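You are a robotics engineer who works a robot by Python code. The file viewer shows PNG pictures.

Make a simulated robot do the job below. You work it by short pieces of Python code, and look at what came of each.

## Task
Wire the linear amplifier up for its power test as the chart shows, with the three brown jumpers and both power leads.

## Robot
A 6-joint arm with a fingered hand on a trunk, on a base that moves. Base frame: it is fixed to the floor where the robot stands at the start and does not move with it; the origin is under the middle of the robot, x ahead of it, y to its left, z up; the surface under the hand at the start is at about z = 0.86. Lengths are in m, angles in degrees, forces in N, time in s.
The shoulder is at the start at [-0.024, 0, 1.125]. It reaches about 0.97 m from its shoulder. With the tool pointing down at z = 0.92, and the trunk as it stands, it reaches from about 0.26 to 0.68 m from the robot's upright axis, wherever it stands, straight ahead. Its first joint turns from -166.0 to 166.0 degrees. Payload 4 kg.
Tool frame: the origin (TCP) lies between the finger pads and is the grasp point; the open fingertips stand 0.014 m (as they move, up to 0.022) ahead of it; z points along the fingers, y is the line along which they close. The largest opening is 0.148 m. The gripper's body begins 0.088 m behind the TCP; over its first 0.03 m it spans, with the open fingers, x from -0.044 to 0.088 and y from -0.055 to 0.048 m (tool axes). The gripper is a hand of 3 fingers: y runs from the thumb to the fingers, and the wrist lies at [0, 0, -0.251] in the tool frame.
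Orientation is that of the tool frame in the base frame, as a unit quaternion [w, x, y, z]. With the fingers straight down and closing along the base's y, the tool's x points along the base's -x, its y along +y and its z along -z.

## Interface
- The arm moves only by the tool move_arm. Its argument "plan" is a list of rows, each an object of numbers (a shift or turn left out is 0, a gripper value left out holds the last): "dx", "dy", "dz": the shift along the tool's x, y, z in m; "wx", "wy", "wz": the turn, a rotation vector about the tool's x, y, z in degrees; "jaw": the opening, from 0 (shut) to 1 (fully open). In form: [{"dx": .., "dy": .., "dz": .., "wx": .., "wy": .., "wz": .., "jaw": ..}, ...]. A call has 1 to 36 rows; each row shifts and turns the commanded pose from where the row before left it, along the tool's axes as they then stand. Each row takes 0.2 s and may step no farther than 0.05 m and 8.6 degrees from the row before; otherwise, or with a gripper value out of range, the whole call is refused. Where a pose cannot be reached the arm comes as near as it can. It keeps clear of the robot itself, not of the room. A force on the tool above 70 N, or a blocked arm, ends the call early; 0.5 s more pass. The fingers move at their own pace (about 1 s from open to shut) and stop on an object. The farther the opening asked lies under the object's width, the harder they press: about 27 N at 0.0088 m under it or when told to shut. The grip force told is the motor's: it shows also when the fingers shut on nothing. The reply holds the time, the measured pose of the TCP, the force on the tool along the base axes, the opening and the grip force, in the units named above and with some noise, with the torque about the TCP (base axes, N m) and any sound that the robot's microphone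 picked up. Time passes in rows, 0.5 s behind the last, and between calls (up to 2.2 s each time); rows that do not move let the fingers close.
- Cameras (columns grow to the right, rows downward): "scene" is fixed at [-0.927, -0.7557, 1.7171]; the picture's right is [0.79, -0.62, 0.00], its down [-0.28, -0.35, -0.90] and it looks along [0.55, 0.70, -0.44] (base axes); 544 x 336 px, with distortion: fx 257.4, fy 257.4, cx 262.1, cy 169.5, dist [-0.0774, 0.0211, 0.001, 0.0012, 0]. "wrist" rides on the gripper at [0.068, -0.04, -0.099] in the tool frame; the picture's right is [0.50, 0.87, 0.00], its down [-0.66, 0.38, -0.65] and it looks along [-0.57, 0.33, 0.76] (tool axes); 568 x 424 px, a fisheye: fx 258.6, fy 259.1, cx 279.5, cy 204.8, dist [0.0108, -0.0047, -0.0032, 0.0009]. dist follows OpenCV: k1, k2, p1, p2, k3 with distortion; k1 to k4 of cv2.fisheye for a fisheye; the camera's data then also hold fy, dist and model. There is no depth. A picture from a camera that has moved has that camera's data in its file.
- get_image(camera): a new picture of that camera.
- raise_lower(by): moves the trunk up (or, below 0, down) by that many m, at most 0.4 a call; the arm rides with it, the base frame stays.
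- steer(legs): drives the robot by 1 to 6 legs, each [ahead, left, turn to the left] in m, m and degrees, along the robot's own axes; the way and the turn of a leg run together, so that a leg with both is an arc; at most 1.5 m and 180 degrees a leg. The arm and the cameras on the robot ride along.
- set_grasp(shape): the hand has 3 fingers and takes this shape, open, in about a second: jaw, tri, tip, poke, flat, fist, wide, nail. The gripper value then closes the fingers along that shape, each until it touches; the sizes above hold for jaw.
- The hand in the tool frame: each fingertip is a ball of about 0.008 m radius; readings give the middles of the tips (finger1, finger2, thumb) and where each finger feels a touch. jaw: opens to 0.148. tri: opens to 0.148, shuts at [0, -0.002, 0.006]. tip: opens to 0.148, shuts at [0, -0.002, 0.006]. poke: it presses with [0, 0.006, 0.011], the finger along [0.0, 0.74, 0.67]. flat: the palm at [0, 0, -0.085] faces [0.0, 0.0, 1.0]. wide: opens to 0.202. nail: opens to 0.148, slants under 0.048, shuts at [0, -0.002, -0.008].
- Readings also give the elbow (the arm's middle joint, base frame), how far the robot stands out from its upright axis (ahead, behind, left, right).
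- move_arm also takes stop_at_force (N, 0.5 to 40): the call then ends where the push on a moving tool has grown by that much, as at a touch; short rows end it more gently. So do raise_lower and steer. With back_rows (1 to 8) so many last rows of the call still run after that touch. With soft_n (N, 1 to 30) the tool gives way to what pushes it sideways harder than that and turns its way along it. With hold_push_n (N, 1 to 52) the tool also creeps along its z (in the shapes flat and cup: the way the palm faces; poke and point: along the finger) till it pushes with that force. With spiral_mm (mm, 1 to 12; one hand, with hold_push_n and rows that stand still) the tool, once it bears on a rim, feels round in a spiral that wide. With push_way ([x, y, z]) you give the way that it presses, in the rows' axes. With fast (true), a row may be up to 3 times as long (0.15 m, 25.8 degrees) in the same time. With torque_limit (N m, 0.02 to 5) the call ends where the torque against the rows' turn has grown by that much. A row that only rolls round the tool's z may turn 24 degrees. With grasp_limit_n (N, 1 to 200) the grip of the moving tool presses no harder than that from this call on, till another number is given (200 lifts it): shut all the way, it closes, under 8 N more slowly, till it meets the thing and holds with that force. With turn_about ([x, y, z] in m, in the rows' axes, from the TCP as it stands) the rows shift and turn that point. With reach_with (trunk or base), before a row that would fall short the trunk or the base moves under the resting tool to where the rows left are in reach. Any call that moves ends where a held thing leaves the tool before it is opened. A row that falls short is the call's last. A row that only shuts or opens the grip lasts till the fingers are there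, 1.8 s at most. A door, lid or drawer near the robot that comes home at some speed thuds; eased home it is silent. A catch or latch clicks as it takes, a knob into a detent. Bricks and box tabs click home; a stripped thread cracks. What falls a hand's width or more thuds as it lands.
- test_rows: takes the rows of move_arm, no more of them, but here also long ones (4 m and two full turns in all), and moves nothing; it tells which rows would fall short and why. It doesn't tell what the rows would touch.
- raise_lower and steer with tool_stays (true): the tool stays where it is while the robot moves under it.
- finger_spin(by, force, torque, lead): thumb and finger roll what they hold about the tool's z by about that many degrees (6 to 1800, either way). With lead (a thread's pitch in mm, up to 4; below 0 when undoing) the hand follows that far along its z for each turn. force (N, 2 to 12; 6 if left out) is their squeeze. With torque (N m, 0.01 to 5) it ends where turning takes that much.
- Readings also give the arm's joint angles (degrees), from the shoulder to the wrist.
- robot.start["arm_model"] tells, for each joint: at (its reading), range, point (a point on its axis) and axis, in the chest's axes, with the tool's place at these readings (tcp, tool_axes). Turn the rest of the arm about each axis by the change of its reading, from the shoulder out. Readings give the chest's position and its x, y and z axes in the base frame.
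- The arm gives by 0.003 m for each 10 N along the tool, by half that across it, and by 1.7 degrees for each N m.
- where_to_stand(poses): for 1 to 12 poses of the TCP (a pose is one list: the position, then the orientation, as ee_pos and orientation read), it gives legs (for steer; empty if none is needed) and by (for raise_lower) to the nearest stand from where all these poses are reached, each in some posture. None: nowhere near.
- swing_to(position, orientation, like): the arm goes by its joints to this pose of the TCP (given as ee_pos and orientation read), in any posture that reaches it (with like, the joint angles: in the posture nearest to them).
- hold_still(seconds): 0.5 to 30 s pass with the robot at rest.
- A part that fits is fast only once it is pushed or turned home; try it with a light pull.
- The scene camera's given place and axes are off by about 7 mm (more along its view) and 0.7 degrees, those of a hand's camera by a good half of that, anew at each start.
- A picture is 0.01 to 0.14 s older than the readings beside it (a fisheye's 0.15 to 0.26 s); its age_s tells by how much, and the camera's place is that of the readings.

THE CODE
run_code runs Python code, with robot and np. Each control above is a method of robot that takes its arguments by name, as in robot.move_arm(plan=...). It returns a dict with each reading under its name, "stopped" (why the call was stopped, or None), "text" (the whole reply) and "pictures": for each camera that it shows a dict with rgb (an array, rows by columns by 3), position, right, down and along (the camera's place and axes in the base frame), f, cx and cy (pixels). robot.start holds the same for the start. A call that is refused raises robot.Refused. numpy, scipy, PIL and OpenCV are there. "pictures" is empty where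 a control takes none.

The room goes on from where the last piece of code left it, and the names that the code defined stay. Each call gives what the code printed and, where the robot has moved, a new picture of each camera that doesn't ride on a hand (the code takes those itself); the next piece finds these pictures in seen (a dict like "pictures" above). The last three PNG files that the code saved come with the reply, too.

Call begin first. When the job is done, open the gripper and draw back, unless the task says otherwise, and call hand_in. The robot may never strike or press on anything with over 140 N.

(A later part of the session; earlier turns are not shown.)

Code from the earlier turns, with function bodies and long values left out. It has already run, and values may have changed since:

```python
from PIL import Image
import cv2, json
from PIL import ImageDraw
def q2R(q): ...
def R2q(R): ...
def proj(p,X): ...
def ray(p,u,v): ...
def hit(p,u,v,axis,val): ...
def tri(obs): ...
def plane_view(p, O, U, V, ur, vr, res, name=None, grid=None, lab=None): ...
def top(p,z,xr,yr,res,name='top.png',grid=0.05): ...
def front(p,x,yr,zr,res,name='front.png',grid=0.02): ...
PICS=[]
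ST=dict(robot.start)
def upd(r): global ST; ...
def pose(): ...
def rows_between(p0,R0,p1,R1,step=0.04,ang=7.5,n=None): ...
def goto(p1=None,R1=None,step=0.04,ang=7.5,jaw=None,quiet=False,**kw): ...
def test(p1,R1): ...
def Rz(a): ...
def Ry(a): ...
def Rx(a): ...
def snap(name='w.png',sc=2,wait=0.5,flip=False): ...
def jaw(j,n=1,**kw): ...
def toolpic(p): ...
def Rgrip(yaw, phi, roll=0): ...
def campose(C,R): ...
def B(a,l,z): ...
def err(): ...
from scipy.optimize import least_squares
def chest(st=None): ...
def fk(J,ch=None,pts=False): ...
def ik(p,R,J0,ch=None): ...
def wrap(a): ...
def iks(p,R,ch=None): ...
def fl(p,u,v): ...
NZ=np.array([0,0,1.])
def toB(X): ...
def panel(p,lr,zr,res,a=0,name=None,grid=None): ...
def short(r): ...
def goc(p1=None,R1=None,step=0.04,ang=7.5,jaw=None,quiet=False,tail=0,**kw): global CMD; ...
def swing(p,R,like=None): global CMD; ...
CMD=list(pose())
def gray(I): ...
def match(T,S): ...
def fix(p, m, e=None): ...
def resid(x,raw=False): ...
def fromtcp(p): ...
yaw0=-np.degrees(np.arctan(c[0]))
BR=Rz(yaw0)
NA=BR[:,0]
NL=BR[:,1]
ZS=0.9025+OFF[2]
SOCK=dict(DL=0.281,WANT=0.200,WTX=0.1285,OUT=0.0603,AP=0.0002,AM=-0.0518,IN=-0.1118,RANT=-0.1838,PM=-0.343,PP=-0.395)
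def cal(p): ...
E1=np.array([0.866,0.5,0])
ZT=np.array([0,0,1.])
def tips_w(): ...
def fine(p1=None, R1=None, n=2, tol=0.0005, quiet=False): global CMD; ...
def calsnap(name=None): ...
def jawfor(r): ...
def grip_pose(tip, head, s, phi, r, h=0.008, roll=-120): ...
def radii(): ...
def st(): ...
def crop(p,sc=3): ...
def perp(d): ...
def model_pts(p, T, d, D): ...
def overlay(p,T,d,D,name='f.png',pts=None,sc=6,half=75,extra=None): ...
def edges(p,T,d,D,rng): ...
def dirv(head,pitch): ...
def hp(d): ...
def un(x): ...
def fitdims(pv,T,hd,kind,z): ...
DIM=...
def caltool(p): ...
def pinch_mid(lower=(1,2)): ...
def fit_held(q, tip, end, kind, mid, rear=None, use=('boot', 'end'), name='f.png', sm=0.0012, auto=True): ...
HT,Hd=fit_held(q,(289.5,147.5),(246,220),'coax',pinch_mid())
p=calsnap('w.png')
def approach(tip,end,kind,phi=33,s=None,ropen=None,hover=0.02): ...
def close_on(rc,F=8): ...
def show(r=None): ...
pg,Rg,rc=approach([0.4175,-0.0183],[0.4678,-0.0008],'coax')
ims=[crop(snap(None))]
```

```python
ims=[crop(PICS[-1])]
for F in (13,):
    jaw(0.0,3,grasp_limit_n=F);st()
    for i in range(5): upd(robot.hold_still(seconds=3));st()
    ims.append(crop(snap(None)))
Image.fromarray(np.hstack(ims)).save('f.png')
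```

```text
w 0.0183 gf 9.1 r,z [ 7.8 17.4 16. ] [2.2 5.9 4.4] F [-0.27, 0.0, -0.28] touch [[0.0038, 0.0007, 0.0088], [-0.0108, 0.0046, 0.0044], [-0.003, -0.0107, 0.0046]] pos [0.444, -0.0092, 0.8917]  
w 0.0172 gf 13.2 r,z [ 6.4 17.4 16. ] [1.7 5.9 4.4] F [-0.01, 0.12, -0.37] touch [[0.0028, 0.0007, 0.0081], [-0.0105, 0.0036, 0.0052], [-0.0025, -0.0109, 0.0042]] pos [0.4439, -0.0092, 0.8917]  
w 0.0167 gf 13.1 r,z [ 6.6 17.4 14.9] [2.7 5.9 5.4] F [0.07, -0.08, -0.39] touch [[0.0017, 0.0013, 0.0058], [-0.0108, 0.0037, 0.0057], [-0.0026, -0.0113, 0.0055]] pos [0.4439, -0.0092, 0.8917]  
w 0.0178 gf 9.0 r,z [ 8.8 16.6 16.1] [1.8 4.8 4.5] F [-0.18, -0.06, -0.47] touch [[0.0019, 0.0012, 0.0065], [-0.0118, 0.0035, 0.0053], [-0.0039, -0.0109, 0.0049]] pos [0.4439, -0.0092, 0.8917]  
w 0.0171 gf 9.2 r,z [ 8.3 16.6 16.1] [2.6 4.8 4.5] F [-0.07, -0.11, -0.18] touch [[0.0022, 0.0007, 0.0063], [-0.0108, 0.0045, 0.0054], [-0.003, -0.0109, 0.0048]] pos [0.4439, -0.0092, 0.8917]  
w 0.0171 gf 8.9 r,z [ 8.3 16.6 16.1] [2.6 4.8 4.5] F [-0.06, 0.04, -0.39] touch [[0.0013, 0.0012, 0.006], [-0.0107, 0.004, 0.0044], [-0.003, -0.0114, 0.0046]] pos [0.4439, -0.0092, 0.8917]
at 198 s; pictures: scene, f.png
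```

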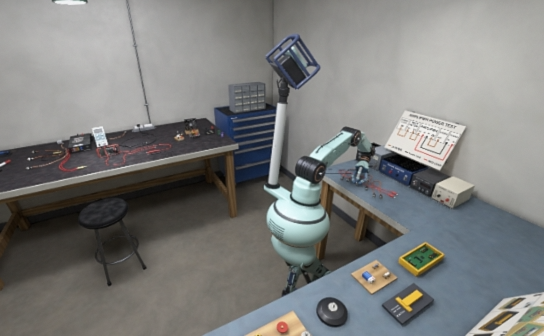

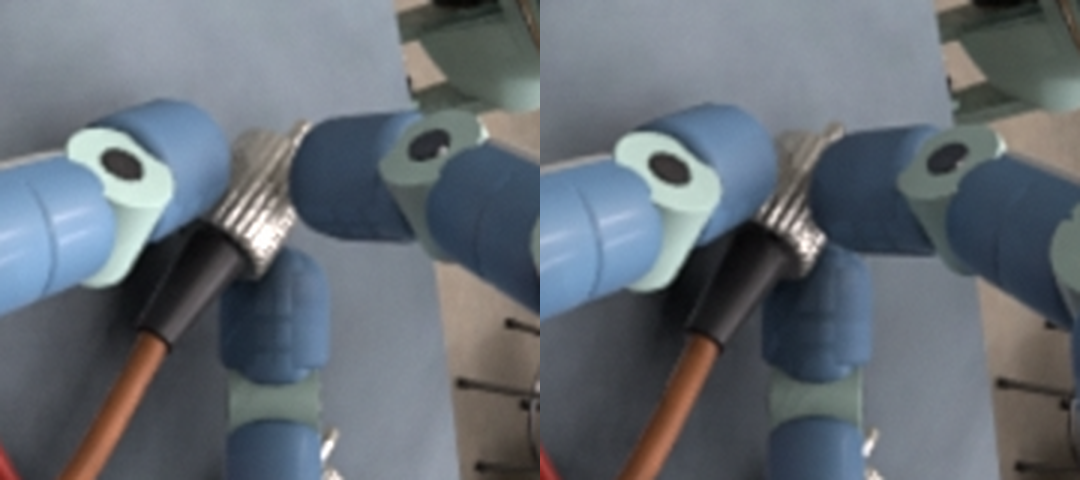

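```python
def held(): 
    t=ST.get('touch'); return t is not None and sum(x is not None for x in t)>=2 and ST['grip_force']>1
def chk():
    if not held(): st(); raise RuntimeError('lost')
goc([0.45,-0.01,0.93],Rgrip(195,45,-120),step=0.015,ang=4,quiet=True,grasp_limit_n=12);chk()
goc([0.46,0.0,0.95],Rgrip(150,60,-120),step=0.015,ang=6,quiet=True);chk()
goc([0.49,0.02,0.95],Rgrip(90,65,-120),step=0.015,ang=6,quiet=True);chk();show()
goc([0.53,0.01,0.95],Rgrip(40,68,-120),step=0.015,ang=6,quiet=True);chk();show()
goc([0.56,-0.02,0.95],Rgrip(-2,68,-120),step=0.015,ang=6,quiet=True);chk();show()
p=snap('w.png');st()
Rt=Rgrip(yaw0,33,-120);print(iks([0.62,-0.02,0.95],Rt))
```

```text
t 203.6 pos [0.4905, 0.0203, 0.9496] F [-0.1, 0.6, 0.1] w 0.0175 gf 8.2 J [9.6, 29.7, 0.0, 99.1, 32.9, 53.2, -62.2] 
t 206.0 pos [0.532, 0.0107, 0.9479] F [1.4, 0.4, -0.7] w 0.0176 gf 8.5 J [6.1, 25.1, 0.0, 107.1, 35.4, 29.4, -15.6] 
t 207.8 pos [0.5604, -0.0187, 0.9488] F [0.2, -0.7, -0.6] w 0.0176 gf 8.0 J [1.8, 25.5, 0.0, 106.2, 0.2, 18.6, 59.6] 
w 0.0176 gf 8.5 r,z [ 8.5 17.  16.1] [2.6 5.  4.5] F [0.04, 0.11, -0.47] touch [[0.002, 0.0022, 0.0061], [-0.0107, 0.0046, 0.0054], [-0.0029, -0.011, 0.005]] pos [0.5605, -0.0185, 0.9488]  
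[(array([ -2.,  32.,   0., 117.,  18., -35.,  51.]), 30.0), (array([  -2.,   32.,    0.,  117., -162.,   35., -129.]), 2.0)]
at 208 s; pictures: scene, w.png
```

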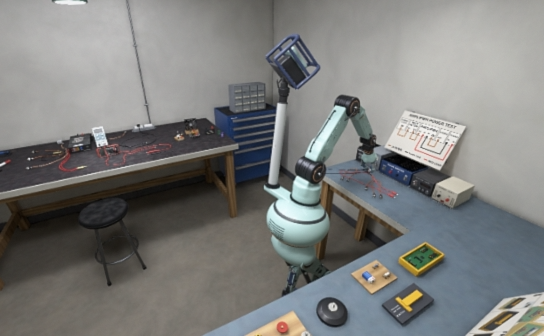

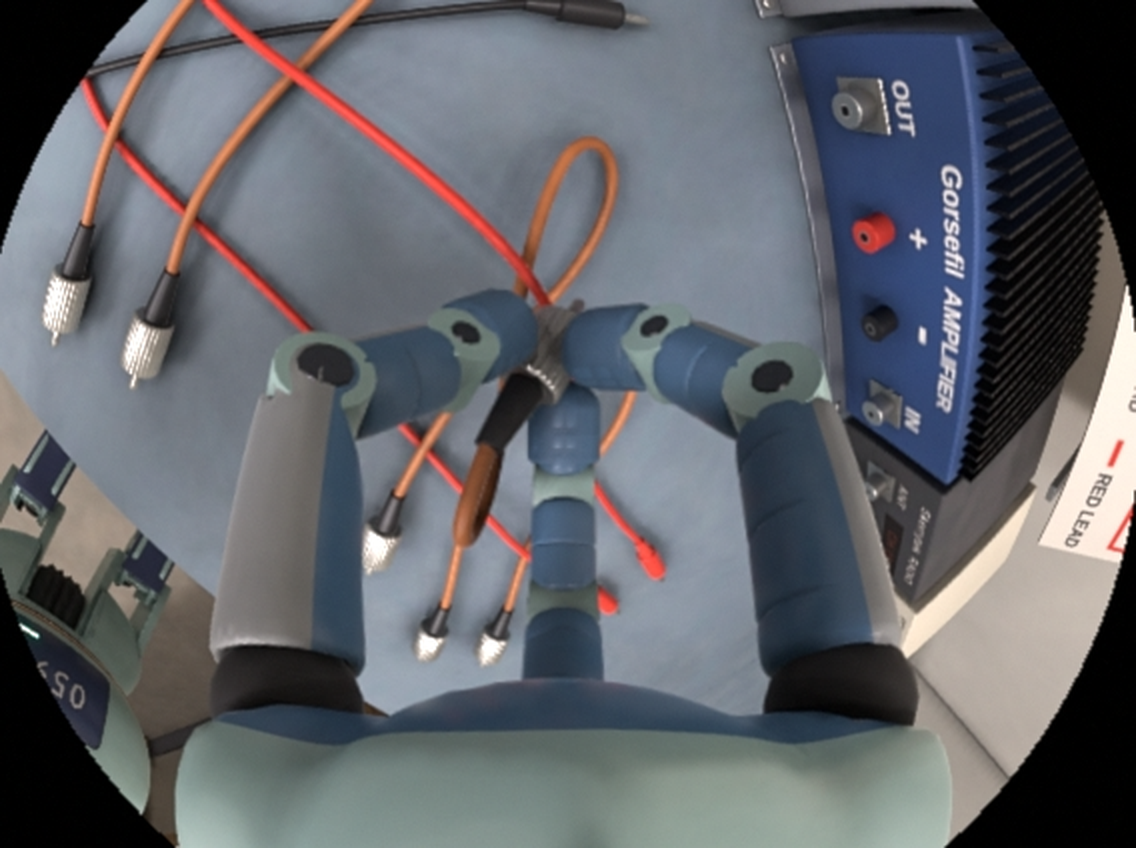

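```python
swing([0.62,-0.02,0.95],Rt,[-2,32,0,117,18,-35,51]);chk()
def sock(n): return B(-0.014,SOCK[n],ZS)
def tcp_for(tipw,R,HT): return np.array(tipw)-R@HT
goc(tcp_for(sock('OUT')-0.03*NA+[0,0,0.01],Rt,HT),Rt,step=0.015,quiet=True);chk()
p=snap('w.png');st()
q=caltool(p);overlay(q,HT,Hd,DIM['coax'],'f.png',sc=8,half=55)
```

```text
t 209.9 pos [0.6205, -0.0208, 0.9501] F [0.4, 0.9, -0.9] w 0.0176 gf 12.0 J [-2.2, 31.9, 0.0, 117.4, 18.9, -34.8, 51.0] 
   err mm [ 0.5 -0.8  0.1] deg [ 0.06  0.   -0.14]
w 0.019 gf 5.8 r,z [ 7.8 15.5 16.1] [2.3 4.2 4.5] F [-0.13, -0.11, -0.03] touch [None, [-0.0114, 0.0044, 0.005], [-0.0033, -0.0125, 0.0049]] pos [0.662, -0.0215, 0.9235]
at 212 s; pictures: scene, w.png, f.png
```

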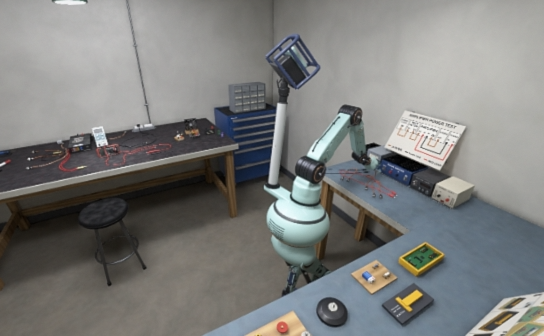

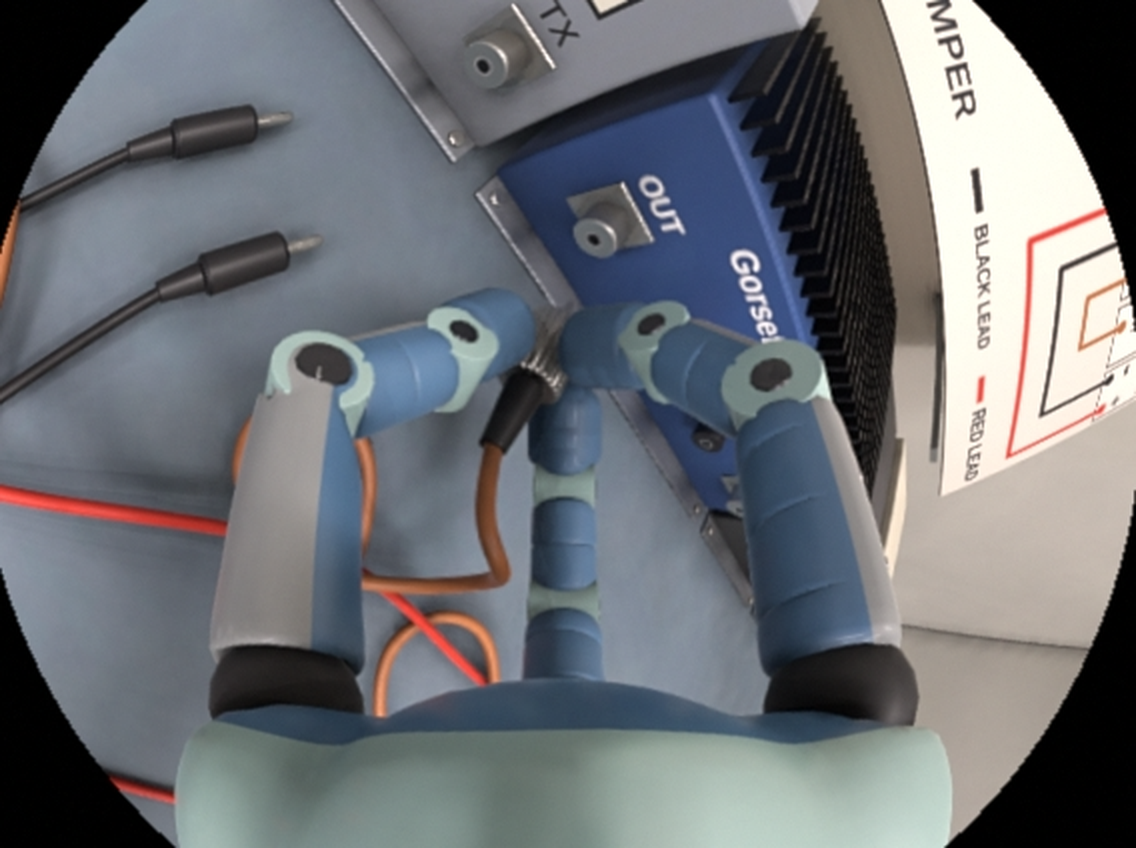

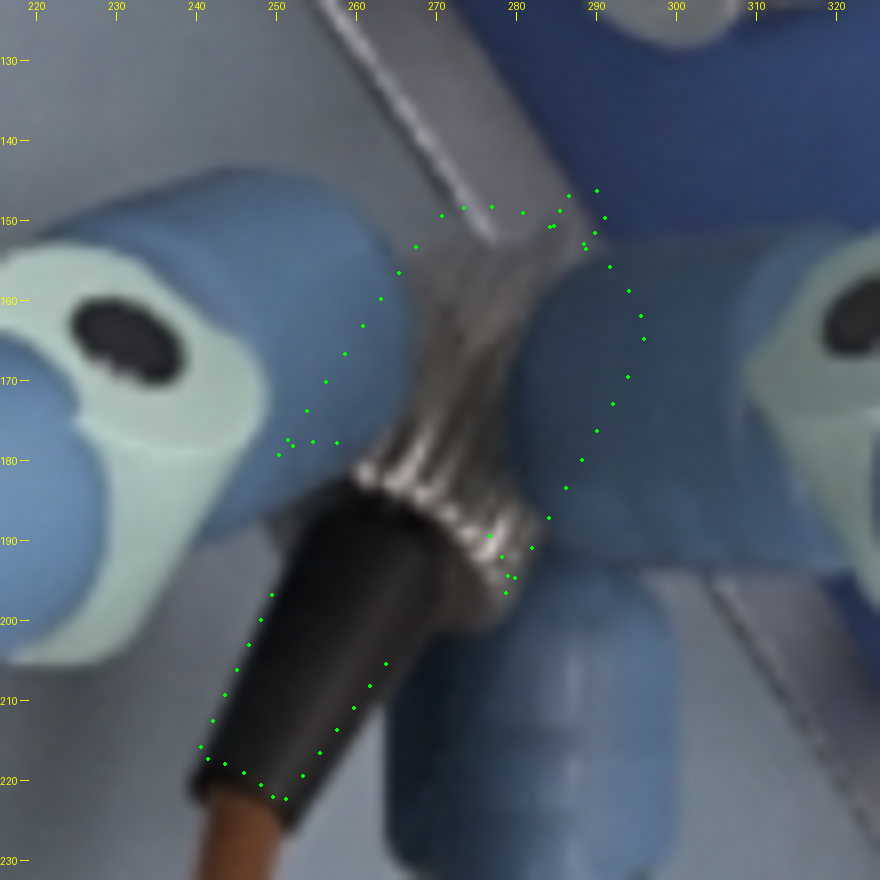

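```python
def enh(q,g=0.6):
    q=dict(q);im=q['rgb'].astype(float)/255;q['rgb']=(np.clip((im**g-0.1)*1.35,0,1)*255).astype(np.uint8);return q
mid=np.array([(-0.0110-0.003)/2,(0.0043-0.0116)/2,0.005])
ims=[]
for pp,tip,end in[(PICS[-2],(289,151),(245,223)),(PICS[-1],(288.5,151),(245.5,224))]:
    q=enh(caltool(pp));HT,Hd=fit_held(q,tip,end,'coax',mid,name=None)
    ims.append(overlay(q,HT,Hd,DIM['coax'],None,sc=8,half=48))
Image.fromarray(np.hstack(ims)).save('f.png')
```

```text
tip [ 5.7  2.8 29.4] d [0.434 0.246 0.867] rel pitch 29.9 side -0.2 pinch at s=28.2 off [-0.5  0.5  0.1] res [-0.  -0.  -2.1  0.6 -0.4  0.4  0.1]
tip [ 5.5  2.5 29.4] d [0.418 0.229 0.879] rel pitch 28.5 side -0.6 pinch at s=28.1 off [-0.7  0.3  0.3] res [-0.1  0.  -0.5  0.  -0.6  0.2  0.2]
at 212 s; pictures: f.png
```

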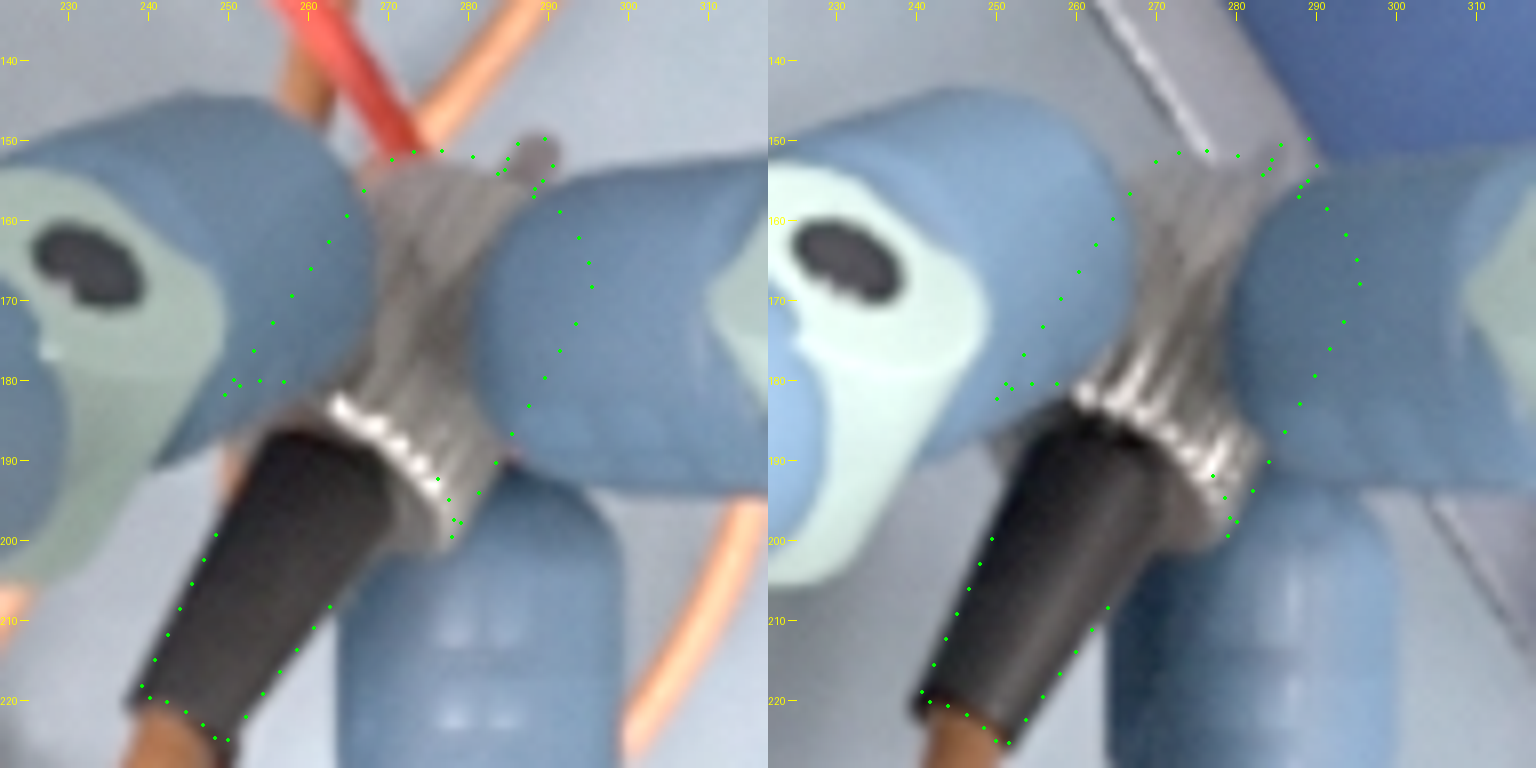

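```python
def Ralign(Hd,up=E1):
    u=up-(up@Hd)*Hd;u/=np.linalg.norm(u)
    A=np.stack([Hd,np.cross(u,Hd),u],1);Bm=np.stack([NA,NL,NZ],1);return Bm@A.T
def tipB(n):
    p,R=pose();return (toB(p+R@HT)-toB(sock(n)))*1000
HT=np.array([0.0056,0.0026,0.0294]);Hd=np.array([0.424,0.236,0.874]);Hd/=np.linalg.norm(Hd)
Ra=Ralign(Hd)
goc(tcp_for(sock('OUT')-0.012*NA,Ra,HT),Ra,step=0.01,quiet=True,tail=2);print(tipB('OUT'));err()
for dv in [NL]*4+[-NL]*4+[NZ]*3+[-NZ]*3:
    goc(CMD[0]+0.001*dv,quiet=True,tail=1);print(dv.round(1),tipB('OUT').round(1),end=' ');err()
st()
```

```text
[-11.7456  -0.773    0.2069]
   err mm [ 0.1 -0.9  0.3] deg [0.14 0.1  0.16]
[0.2 1.  0. ] [-11.4   1.1  -1.4]    err mm [ 0.5 -0.2 -1.4] deg [ 0.23 -0.04  0.25]
[0.2 1.  0. ] [-12.6   3.1   0.2]    err mm [-0.4  1.   0.3] deg [0.24 0.11 0.21]
[0.2 1.  0. ] [-11.7   4.9   0.3]    err mm [0.6 1.6 0.4] deg [0.24 0.11 0.21]
[0.2 1.  0. ] [-13.4   5.3   0.4]    err mm [-1.2  1.4  0.5] deg [0.24 0.11 0.21]
[-0.2 -1.  -0. ] [-13.2   5.1   1.2]    err mm [-0.8  2.1  1.3] deg [0.24 0.11 0.21]
[-0.2 -1.  -0. ] [-11.2   2.5  -0.2]    err mm [ 0.9  0.2 -0.2] deg [ 0.29 -0.06  0.15]
[-0.2 -1.  -0. ] [-11.2   2.7  -0.3]    err mm [ 1.   1.3 -0.2] deg [0.45 0.05 0.34]
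[-0.2 -1.  -0. ] [-13.3  -0.7  -1. ]    err mm [-1.4 -0.6 -0.9] deg [0.14 0.1  0.16]
[0. 0. 1.] [-13.4   0.8  -0.3]    err mm [-1.3  0.9 -1.3] deg [ 0.29 -0.06  0.15]
[0. 0. 1.] [-13.8   1.2   2.7]    err mm [-1.6  1.3  0.7] deg [ 0.23 -0.04  0.25]
[0. 0. 1.] [-12.    1.    2.9]    err mm [ 0.1  0.8 -0.1] deg [ 0.23 -0.04  0.25]
[-0. -0. -1.] [-13.    0.5   2.9]    err mm [-0.9  0.5  1. ] deg [0.24 0.11 0.21]
[-0. -0. -1.] [-12.9   0.5   3.2]    err mm [-0.8  0.5  2.2] deg [ 0.29 -0.06  0.15]
[-0. -0. -1.] [-12.5   0.9   1.1]    err mm [-0.4  0.9  1.1] deg [ 0.29 -0.06  0.15]
w 0.0179 gf 5.3 r,z [ 7.8 16.2 17. ] [2.3 5.4 6. ] F [0.2, 0.1, -0.2] touch [None, [-0.0111, 0.0041, 0.0048], [-0.0038, -0.0122, 0.0065]] pos [0.6811, -0.0225, 0.9118]
at 222 s; pictures: scene
```

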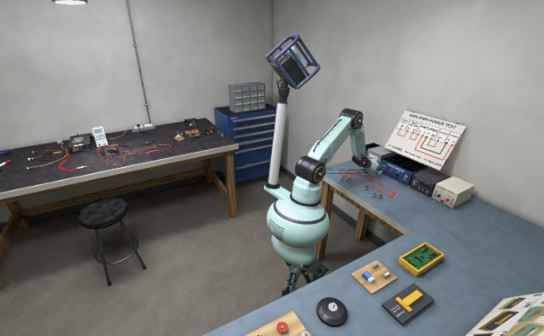

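```python
def posed(q,p,R):
    o=dict(q);o['position']=p+R@q['position']
    for k in('right','down','along'): o[k]=R@q[k]
    return o
def hole_px(p,guess,rad=6):
    g=cv2.GaussianBlur(p['rgb'].astype(np.float32).max(2),(0,0),1.2)-cv2.GaussianBlur(p['rgb'].astype(np.float32).max(2),(0,0),3.5)
    u,v=np.round(guess).astype(int);w=g[v-rad:v+rad+1,u-rad:u+rad+1];i,j=np.unravel_index(w.argmin(),w.shape);i+=v-rad;j+=u-rad
    dj=0.5*(g[i,j-1]-g[i,j+1])/(g[i,j-1]-2*g[i,j]+g[i,j+1]);di=0.5*(g[i-1,j]-g[i+1,j])/(g[i-1,j]-2*g[i,j]+g[i+1,j])
    return np.array([j+dj,i+di])
goc(CMD[0]-0.008*NA,quiet=True)
for dv in [NL]*4+[-NL]*4+[NZ]*3+[-NZ]*3:
    goc(CMD[0]+0.001*dv,quiet=True);p=snap(None);q=caltool(p)
    a=proj(posed(q,*CMD),sock('OUT'));b=proj(posed(q,*pose()),sock('OUT'));c=proj(cal(p),sock('OUT'));h=hole_px(p,a)
    print(h.round(1),'cmd',(h-a).round(1),'meas',(h-b).round(1),'cal',(h-c).round(1))
overlay(enh(q),HT,Hd,DIM['coax'],'f.png',sc=7,half=62)
```

```text
[300.4 130.9] cmd [-1.8 -0.5] meas [ 0.2 -1. ] cal [ 1.1 -0.2]
[302.2 133.1] cmd [-0.8  0.4] meas [0.4 1.2] cal [1.2 1.7]
[302.9 134.8] cmd [-0.9  0.8] meas [ 0.4 -1. ] cal [0.7 0.1]
[302.9 134.7] cmd [-1.6 -0.4] meas [ 0.5 -1. ] cal [0.7 0.1]
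[302.8 134.7] cmd [-0.9  0.8] meas [ 0.4 -1.1] cal [0.6 0.1]
[302.3 133.1] cmd [-0.7  0.4] meas [-0.7  1.1] cal [ 0.6 -0. ]
[302.2 131.7] cmd [-0.1  0.2] meas [ 0.2 -0.8] cal [0.8 0.2]
[301.3 132. ] cmd [-0.2  1.7] meas [0.4 1. ] cal [0.2 1.3]
[300.8 130.5] cmd [ 0.5 -0. ] meas [-0.8  0.8] cal [-0.1  1.7]
[298.9 131.1] cmd [-0.1  0.3] meas [-0.7 -0.5] cal [0.1 0.8]
[297.6 131.5] cmd [-0.2  0.4] meas [-1.4  1.3] cal [0.  1.5]
[299.  131.1] cmd [-0.   0.3] meas [ 0.6 -0.3] cal [1.9 1.3]
[299.  131.1] cmd [-1.3  0.6] meas [ 0.7 -0.3] cal [1.9 1.3]
[299.9 129.2] cmd [-1.7 -1. ] meas [-1.6  1.3] cal [-0.3  1.7]
at 238 s; pictures: scene, f.png
```

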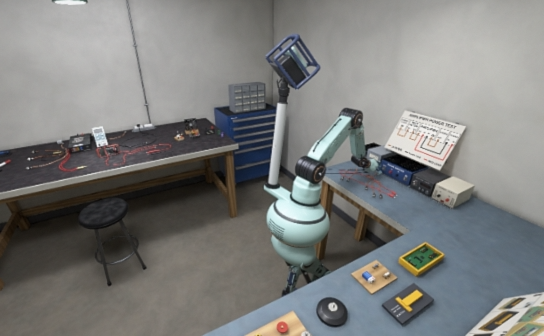

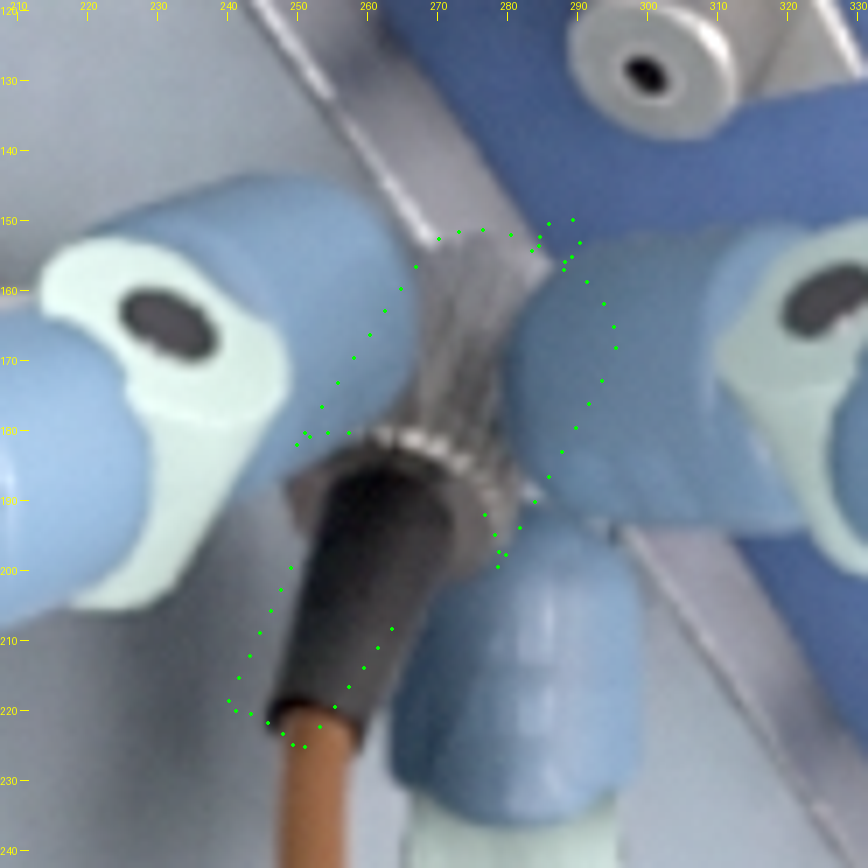

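```python
def curves(q,T,d,D):
    C=q['position'];v=(C-T)-((C-T)@d)*d;h=np.linalg.norm(v);u=v/h;w=np.cross(d,u)
    s1=D['Lp'];s2=s1+D['Lb'];s3=s2+D['Lo'];out={}
    def side(sa,sb,ra,rb,sg):
        t=np.linspace(0,1,12)[:,None];r=ra+(rb-ra)*t;k=(rb-ra)/(sb-sa);sc=-(C-T)@d
        c=np.clip((ra+k*(sc-sa))/h,-0.95,0.95)
        return T-(sa+(sb-sa)*t)*d+r*(c*u+sg*np.sqrt(1-c*c)*w)
    def rim(s_,r):
        a=np.linspace(0,2*np.pi,49)[:,None];return T-s_*d+r*(np.cos(a)*u+np.sin(a)*w)
    out['pin']=[side(0.001,s1,D['rp'],D['rp'],g) for g in(1,-1)]
    out['bar']=[side(s1,s2,D['rb'],D['rb'],g) for g in(1,-1)]
    out['boot']=[side(s2,s3,D['r1'],D['r2'],g) for g in(1,-1)]
    out['front']=[rim(s1,D['rb'])];out['rear']=[rim(s2,D['rb'])];out['end']=[rim(s3,D['r2'])];out['root']=[rim(s2,D['r1'])]
    return {k:[proj(q,c) for c in v] for k,v in out.items()}
def pdist(x,cs):
    best=None
    for c in cs:
        a=c[:-1];b=c[1:]-a;t=np.clip(((x-a)*b).sum(1)/(b*b).sum(1),0,1);e=x-a-t[:,None]*b;n=np.linalg.norm(e,axis=1);i=n.argmin()
        s_=n[i]*np.sign(b[i,0]*e[i,1]-b[i,1]*e[i,0])
        if best is None or abs(s_)<abs(best): best=s_
    return best
def draw(q,T,d,D,name='f.png',sc=8,half=52,pts=None,extra=None,c=None,both=True):
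    c=proj(q,T-0.022*d).round().astype(int) if c is None else np.array(c);x0,y0=c-half
    I=Image.fromarray(q['rgb']).crop((x0,y0,x0+2*half,y0+2*half)).resize((2*half*sc,)*2,Image.BICUBIC);dr=ImageDraw.Draw(I)
    def m(a): return ((a[0]-x0+0.5)*sc,(a[1]-y0+0.5)*sc)
    for g in range((x0//10+1)*10,x0+2*half,10):
        dr.text(((g-x0+0.5)*sc-8,0),str(g),fill=(255,255,0))
        for h in range((y0//10+1)*10,y0+2*half,10): a,b=m((g,h));dr.ellipse([a-1,b-1,a+1,b+1],fill=(255,255,0))
    for g in range((y0//10+1)*10,y0+2*half,10): dr.text((0,(g-y0+0.5)*sc-5),str(g),fill=(255,255,0))
    I0=I.copy()
    for k,v in curves(q,T,d,D).items():
        for cc in v: dr.line([m(a) for a in cc],fill=(0,255,0),width=1)
    a,b=m(proj(q,T));dr.ellipse([a-3,b-3,a+3,b+3],outline=(0,255,0))
    if pts:
        for k,v in pts.items():
            for x in v: a,b=m(x);dr.ellipse([a-2,b-2,a+2,b+2],fill=(255,0,0))
    if extra is not None:
        for x in proj(q,np.array(extra)): a,b=m(x);dr.ellipse([a-2,b-2,a+2,b+2],fill=(255,0,255))
    if both: I=Image.fromarray(np.hstack([I0,I]))
    if name: I.save(name)
    return I
def fit_pts(q,pts,kind,mid,T0,d0,sm=0.0012,name='f.png'):
    D=DIM[kind];L=D['Lp']+D['Lb']+D['Lo']
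    def unp(x):
        d=np.array([x[3],x[4],1.0]);return x[:3],d/np.linalg.norm(d)
    def f(x):
        T,d=unp(x);cv=curves(q,T,d,D);r=[]
        for k,v in pts.items():
            for a in v:
                if k=='tip': r+=list((proj(q,T-0.0005*d)-a)/0.5)
                elif k=='endc': r+=list((proj(q,T-L*d)-a)/0.6)
                else: r.append(pdist(np.array(a,float),cv[k])/0.7)
        v=mid-T;return np.r_[r,(v-(v@d)*d)/sm]
    s=least_squares(f,np.r_[T0,d0[0]/d0[2],d0[1]/d0[2]],x_scale=[1e-3]*3+[0.02]*2,loss='soft_l1');T,d=unp(s.x);v=mid-T
    print('tip',(T*1000).round(1),'d',d.round(3),'rel pitch %.1f side %.1f'%(np.degrees(np.arctan2(d@E1,d[2])),np.degrees(np.arcsin(d@np.cross(ZT,E1)))),'pinch s=%.1f off'%(-(v@d)*1000),((v-(v@d)*d)*1000).round(1),'res',s.fun.round(1))
    if name: draw(enh(q),T,d,D,name,pts=pts)
    return T,d
st()
HT,Hd=fit_pts(q,dict(endc=[(252.3,223.7)],boot=[(253.5,192),(246.8,216),(271.5,197),(261,221)],rear=[(247.7,188),(265,180.3),(278.7,195),(273,201.3),(251,195)],front=[(275,151.5),(283,155)]),'coax',mid,HT,Hd)
```

```text
w 0.0175 gf 5.8 r,z [ 7.8 18.1 16.1] [2.3 6.  5.5] F [-0.03, 0.33, -0.47] touch [None, [-0.0119, 0.0043, 0.0062], [-0.0029, -0.0117, 0.0061]] pos [0.6723, -0.0228, 0.9107]  
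tip [ 1.  -2.1 32.8] d [0.286 0.094 0.954] rel pitch 17.2 side -3.5 pinch s=28.9 off [ 0.3  1.2 -0.2] res [-0.1 -0.  -0.3  1.2 -0.  -0.9  0.3 -0.1  1.5  0.1 -0.2  0.1 -0.2  0.2  1.  -0.2]
at 238 s; pictures: f.png
```

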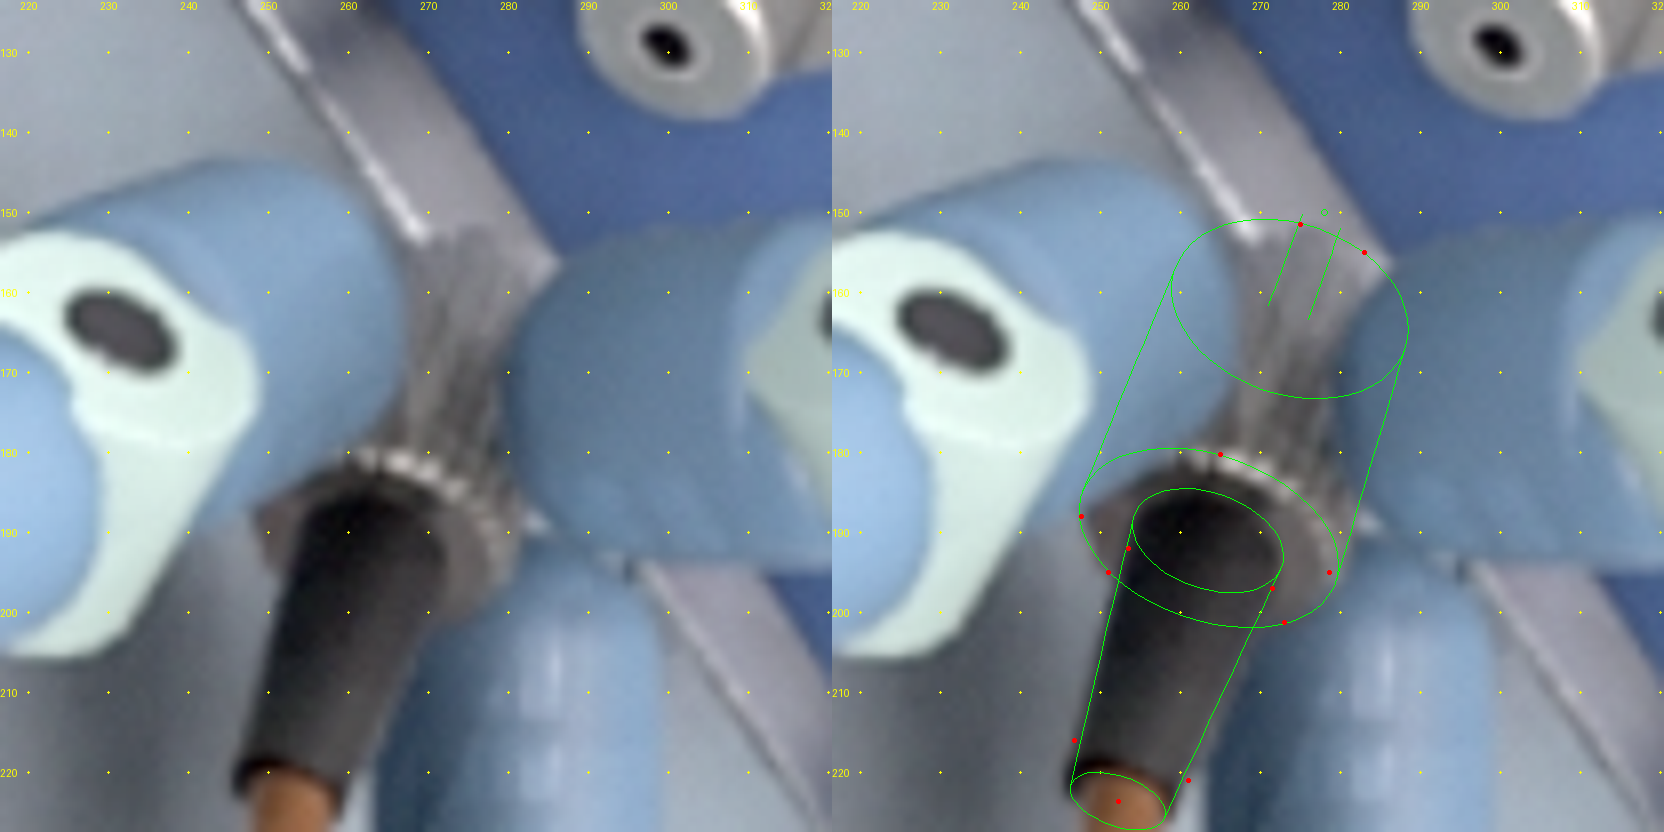

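```python
REF={}
def setref(q,T,d,kind,mid):
    REF.update(q=q,T=T.copy(),d=d.copy(),kind=kind,s=-((mid-T)@d))
def feat(q):
    im=q['rgb'].astype(np.float32);l=np.sqrt(im.mean(2)+4);c=(im[...,0]-im[...,2])/(im.mean(2)+20)
    return cv2.resize(np.dstack([l/4,c*3]).astype(np.float32),None,fx=3,fy=3,interpolation=cv2.INTER_CUBIC)
def track(q,verbose=True):
    global HT,Hd
    D=DIM[REF['kind']];s2=D['Lp']+D['Lb'];s3=s2+D['Lo'];F0=feat(REF['q']);F1=feat(q);T0,d0=REF['T'],REF['d'];ob=[]
    for s_,hw in((s3-0.001,7),(s2+0.001,9)):
        a=proj(q,T0-s_*d0);g=proj(q,HT-s_*Hd);A=np.round(a*3+1).astype(int);G=np.round(g*3+1).astype(int);h=hw*3;M=27
        Tm=F0[A[1]-h:A[1]+h+1,A[0]-h:A[0]+h+1];S=F1[G[1]-h-M:G[1]+h+M+1,G[0]-h-M:G[0]+h+M+1]
        m=match(np.ascontiguousarray(Tm),np.ascontiguousarray(S))
        if m: ob.append((s_,a+(G+[m[0]-M,m[1]-M]-A)/3,m[2]))
    P0=T0-REF['s']*d0
    def unp(x):
        d=np.array([x[3],x[4],1.0]);d/=np.linalg.norm(d);return x[:3]+REF['s']*d,d
    def f(x):
        T,d=unp(x);return np.r_[np.concatenate([(proj(q,T-s_*d)-uv)/(0.4 if s_>s2+0.005 else 0.7) for s_,uv,c in ob]),(x[:3]-P0)/0.0006]
    s=least_squares(f,np.r_[P0,Hd[0]/Hd[2],Hd[1]/Hd[2]],x_scale=[1e-3]*3+[0.02]*2);HT,Hd=unp(s.x)
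    if verbose: print('  track tip',(HT*1000).round(1),'pitch %.1f side %.1f'%(np.degrees(np.arctan2(Hd@E1,Hd[2])),np.degrees(np.arcsin(Hd@np.cross(ZT,E1)))),'ncc',[round(o[2],2) for o in ob],'dP',((s.x[:3]-P0)*1000).round(1),'gf',ST['grip_force'])
def look(n=None,name=None):
    p=snap(None);q=caltool(p);track(q)
    if name:
        ex=None
        if n: pp,R=CMD;ex=[R.T@(sock(n)-pp)]
        draw(enh(q),HT,Hd,DIM[REF['kind']],name,extra=ex,half=56,sc=7,c=(275,175))
    return p,q
setref(q,HT,Hd,'coax',mid)
Ra=Ralign(Hd)
goc(tcp_for(sock('OUT')-0.014*NA,Ra,HT),Ra,step=0.01,quiet=True)
p,q=look('OUT','f.png');print(tipB('OUT'));st()
```

```text
track tip [-0.1 -2.5 33. ] pitch 14.8 side -3.3 ncc [0.99, 0.92] dP [-0.   0.1 -0. ] gf 5.3
[-15.2987  -0.4942  -0.9564]
w 0.018 gf 5.3 r,z [ 9.7 17.  17. ] [1.8 5.  5.3] F [-0.17, 0.3, -0.28] touch [None, [-0.0117, 0.0046, 0.0044], [-0.003, -0.0125, 0.0051]] pos [0.6757, -0.0225, 0.9119]
at 239 s; pictures: scene, f.png
```

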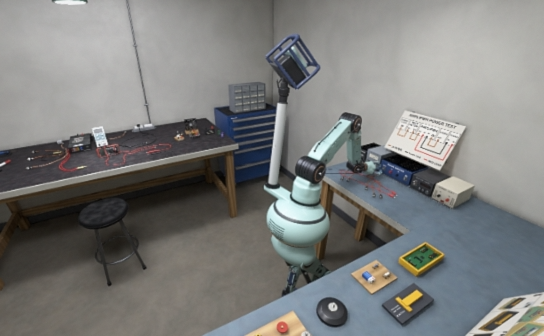

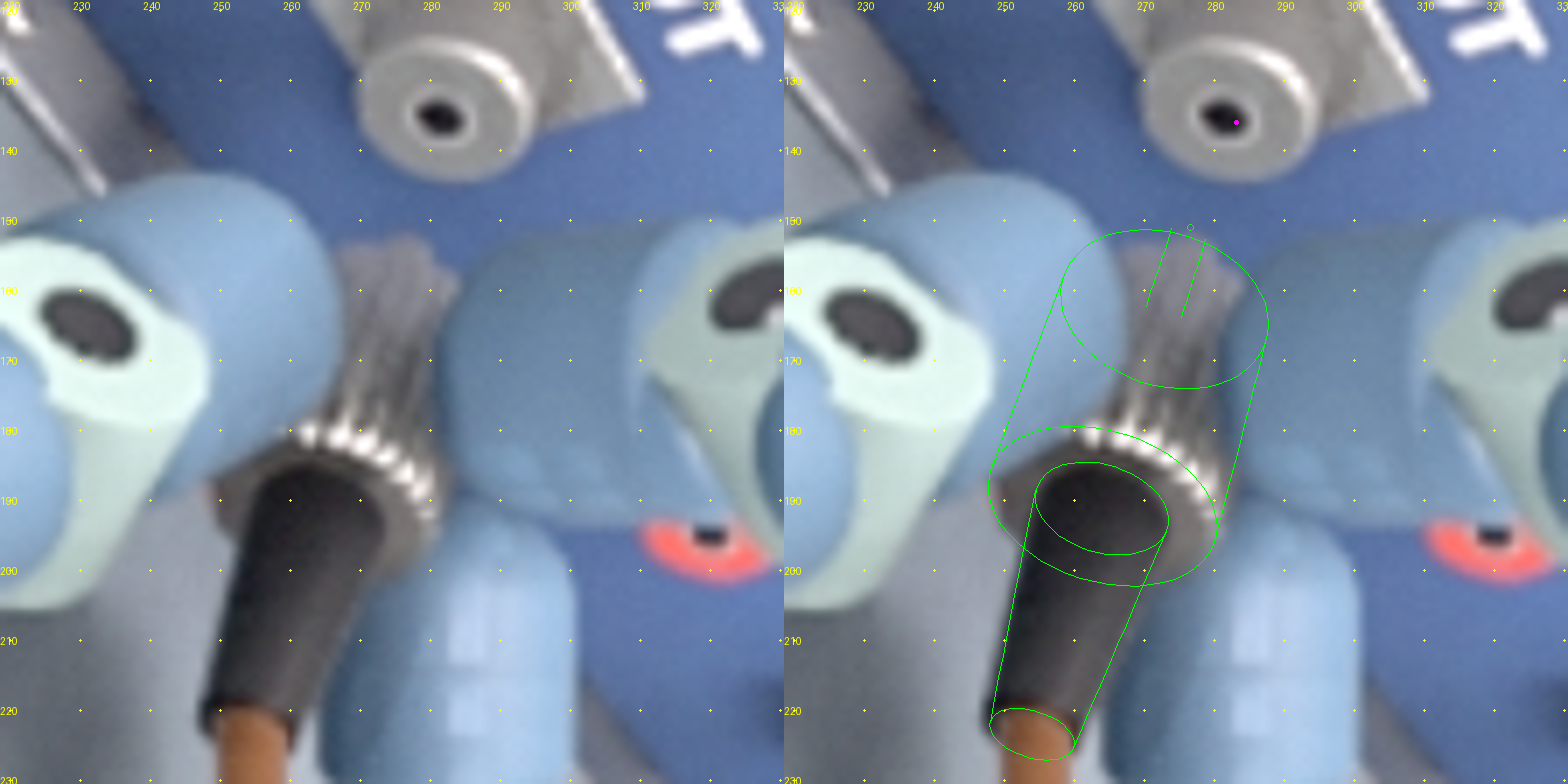

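```python
HT,Hd=fit_pts(q,dict(tip=[(276.3,153.3)],endc=[(254,223.7)],boot=[(254.2,192),(248.2,216),(272.5,197),(262.3,219)],rear=[(247.7,188),(266,180.3),(280,195),(273,201.5),(251,195.5)],front=[(269,153.3),(283,158)]),'coax',mid,HT,Hd)
setref(q,HT,Hd,'coax',mid)
```

```text
tip [-1.4 -1.8 33.4] d [0.225 0.091 0.97 ] rel pitch 13.9 side -1.9 pinch s=29.0 off [ 0.9  0.8 -0.3] res [ 0.1  0.1 -0.3 -0.6 -0.5  1.1 -0.5  0.2  0.  -0.4  0.2  1.3  0.6  0.8  0.6  0.8  0.6 -0.2]
at 239 s; pictures: f.png
```

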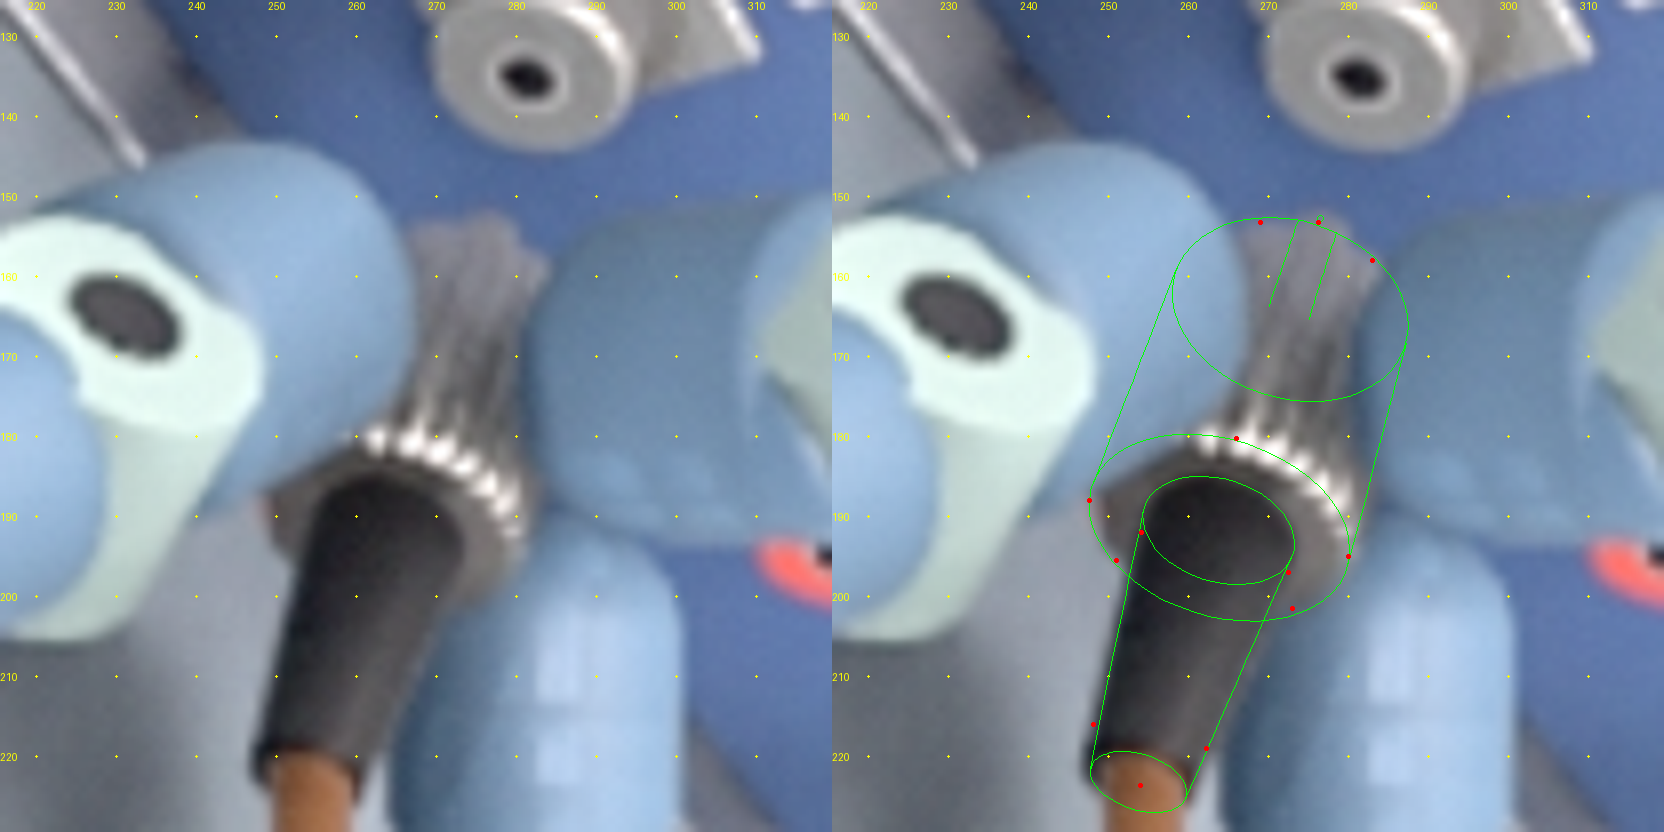

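```python
def hole_err(n,p,q):
    w=posed(q,*CMD);S=sock(n);g=proj(w,S);h=hole_px(p,g,5);r=ray(w,*h)
    X=w['position']+r*((S-w['position'])@NA)/(r@NA)
    e=X-(CMD[0]+CMD[1]@HT);print('  hole px',h.round(1),'pred',g.round(1),'hole-sock',((X-S)@BR*1000).round(1),'hole-tip',(e@BR*1000).round(1));return e,X-S
e,dS=hole_err('OUT',p,q)
goc(CMD[0]+e-0.007*NA,quiet=True)
p,q=look('OUT','f1.png');e,dS=hole_err('OUT',p,q)
goc(CMD[0]+e-0.004*NA,quiet=True)
print(tipB('OUT'))
r=goc(CMD[0]+0.015*NA,step=0.001,stop_at_force=3)
print(tipB('OUT'))
p,q=look('OUT','f.png');st();print(tipB('OUT'))
```

```text
hole px [281.3 135.3] pred [283.1 136.1] hole-sock [ 0.   1.  -0.8] hole-tip [14.   2.5  1.2]
  track tip [-1.2 -1.6 33.4] pitch 14.3 side -1.8 ncc [0.99, 0.96] dP [0.1 0.1 0. ] gf 5.2
  hole px [280.6 144.2] pred [281.  146.3] hole-sock [0.  1.5 0.6] hole-tip [7.  0.7 1.2]
[-5.5974  0.5424  0.5298]
t 243.5 pos [0.6943, -0.022, 0.9153] F [-0.6, -0.6, 0.0] w 0.0182 gf 10.7 J [-4.1, 49.0, 0.0, 103.3, 21.9, -54.1, 50.5] stopped in row 10: the force on the tool changed by as much as was ask
   err mm [0. 0. 0.] deg [0. 0. 0.]
[3.0012 1.8819 1.8298]
  track tip [-2.  -0.9 33.2] pitch 14.2 side -0.3 ncc [0.99, 0.92] dP [-0.3  0.2 -0.2] gf 8.1
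w 0.0186 gf 8.1 r,z [ 6.1 16.1 16.4] [1.2 5.3 5.4] F [-0.7, -0.22, 0.17] touch [[-0.0014, 0.0, 0.0023], [-0.0116, 0.0035, 0.0046], [-0.0028, -0.0114, 0.0055]] pos [0.6942, -0.0219, 0.9153]  
[2.5147 0.9974 1.6315]
at 244 s; pictures: scene, f1.png, f.png
```

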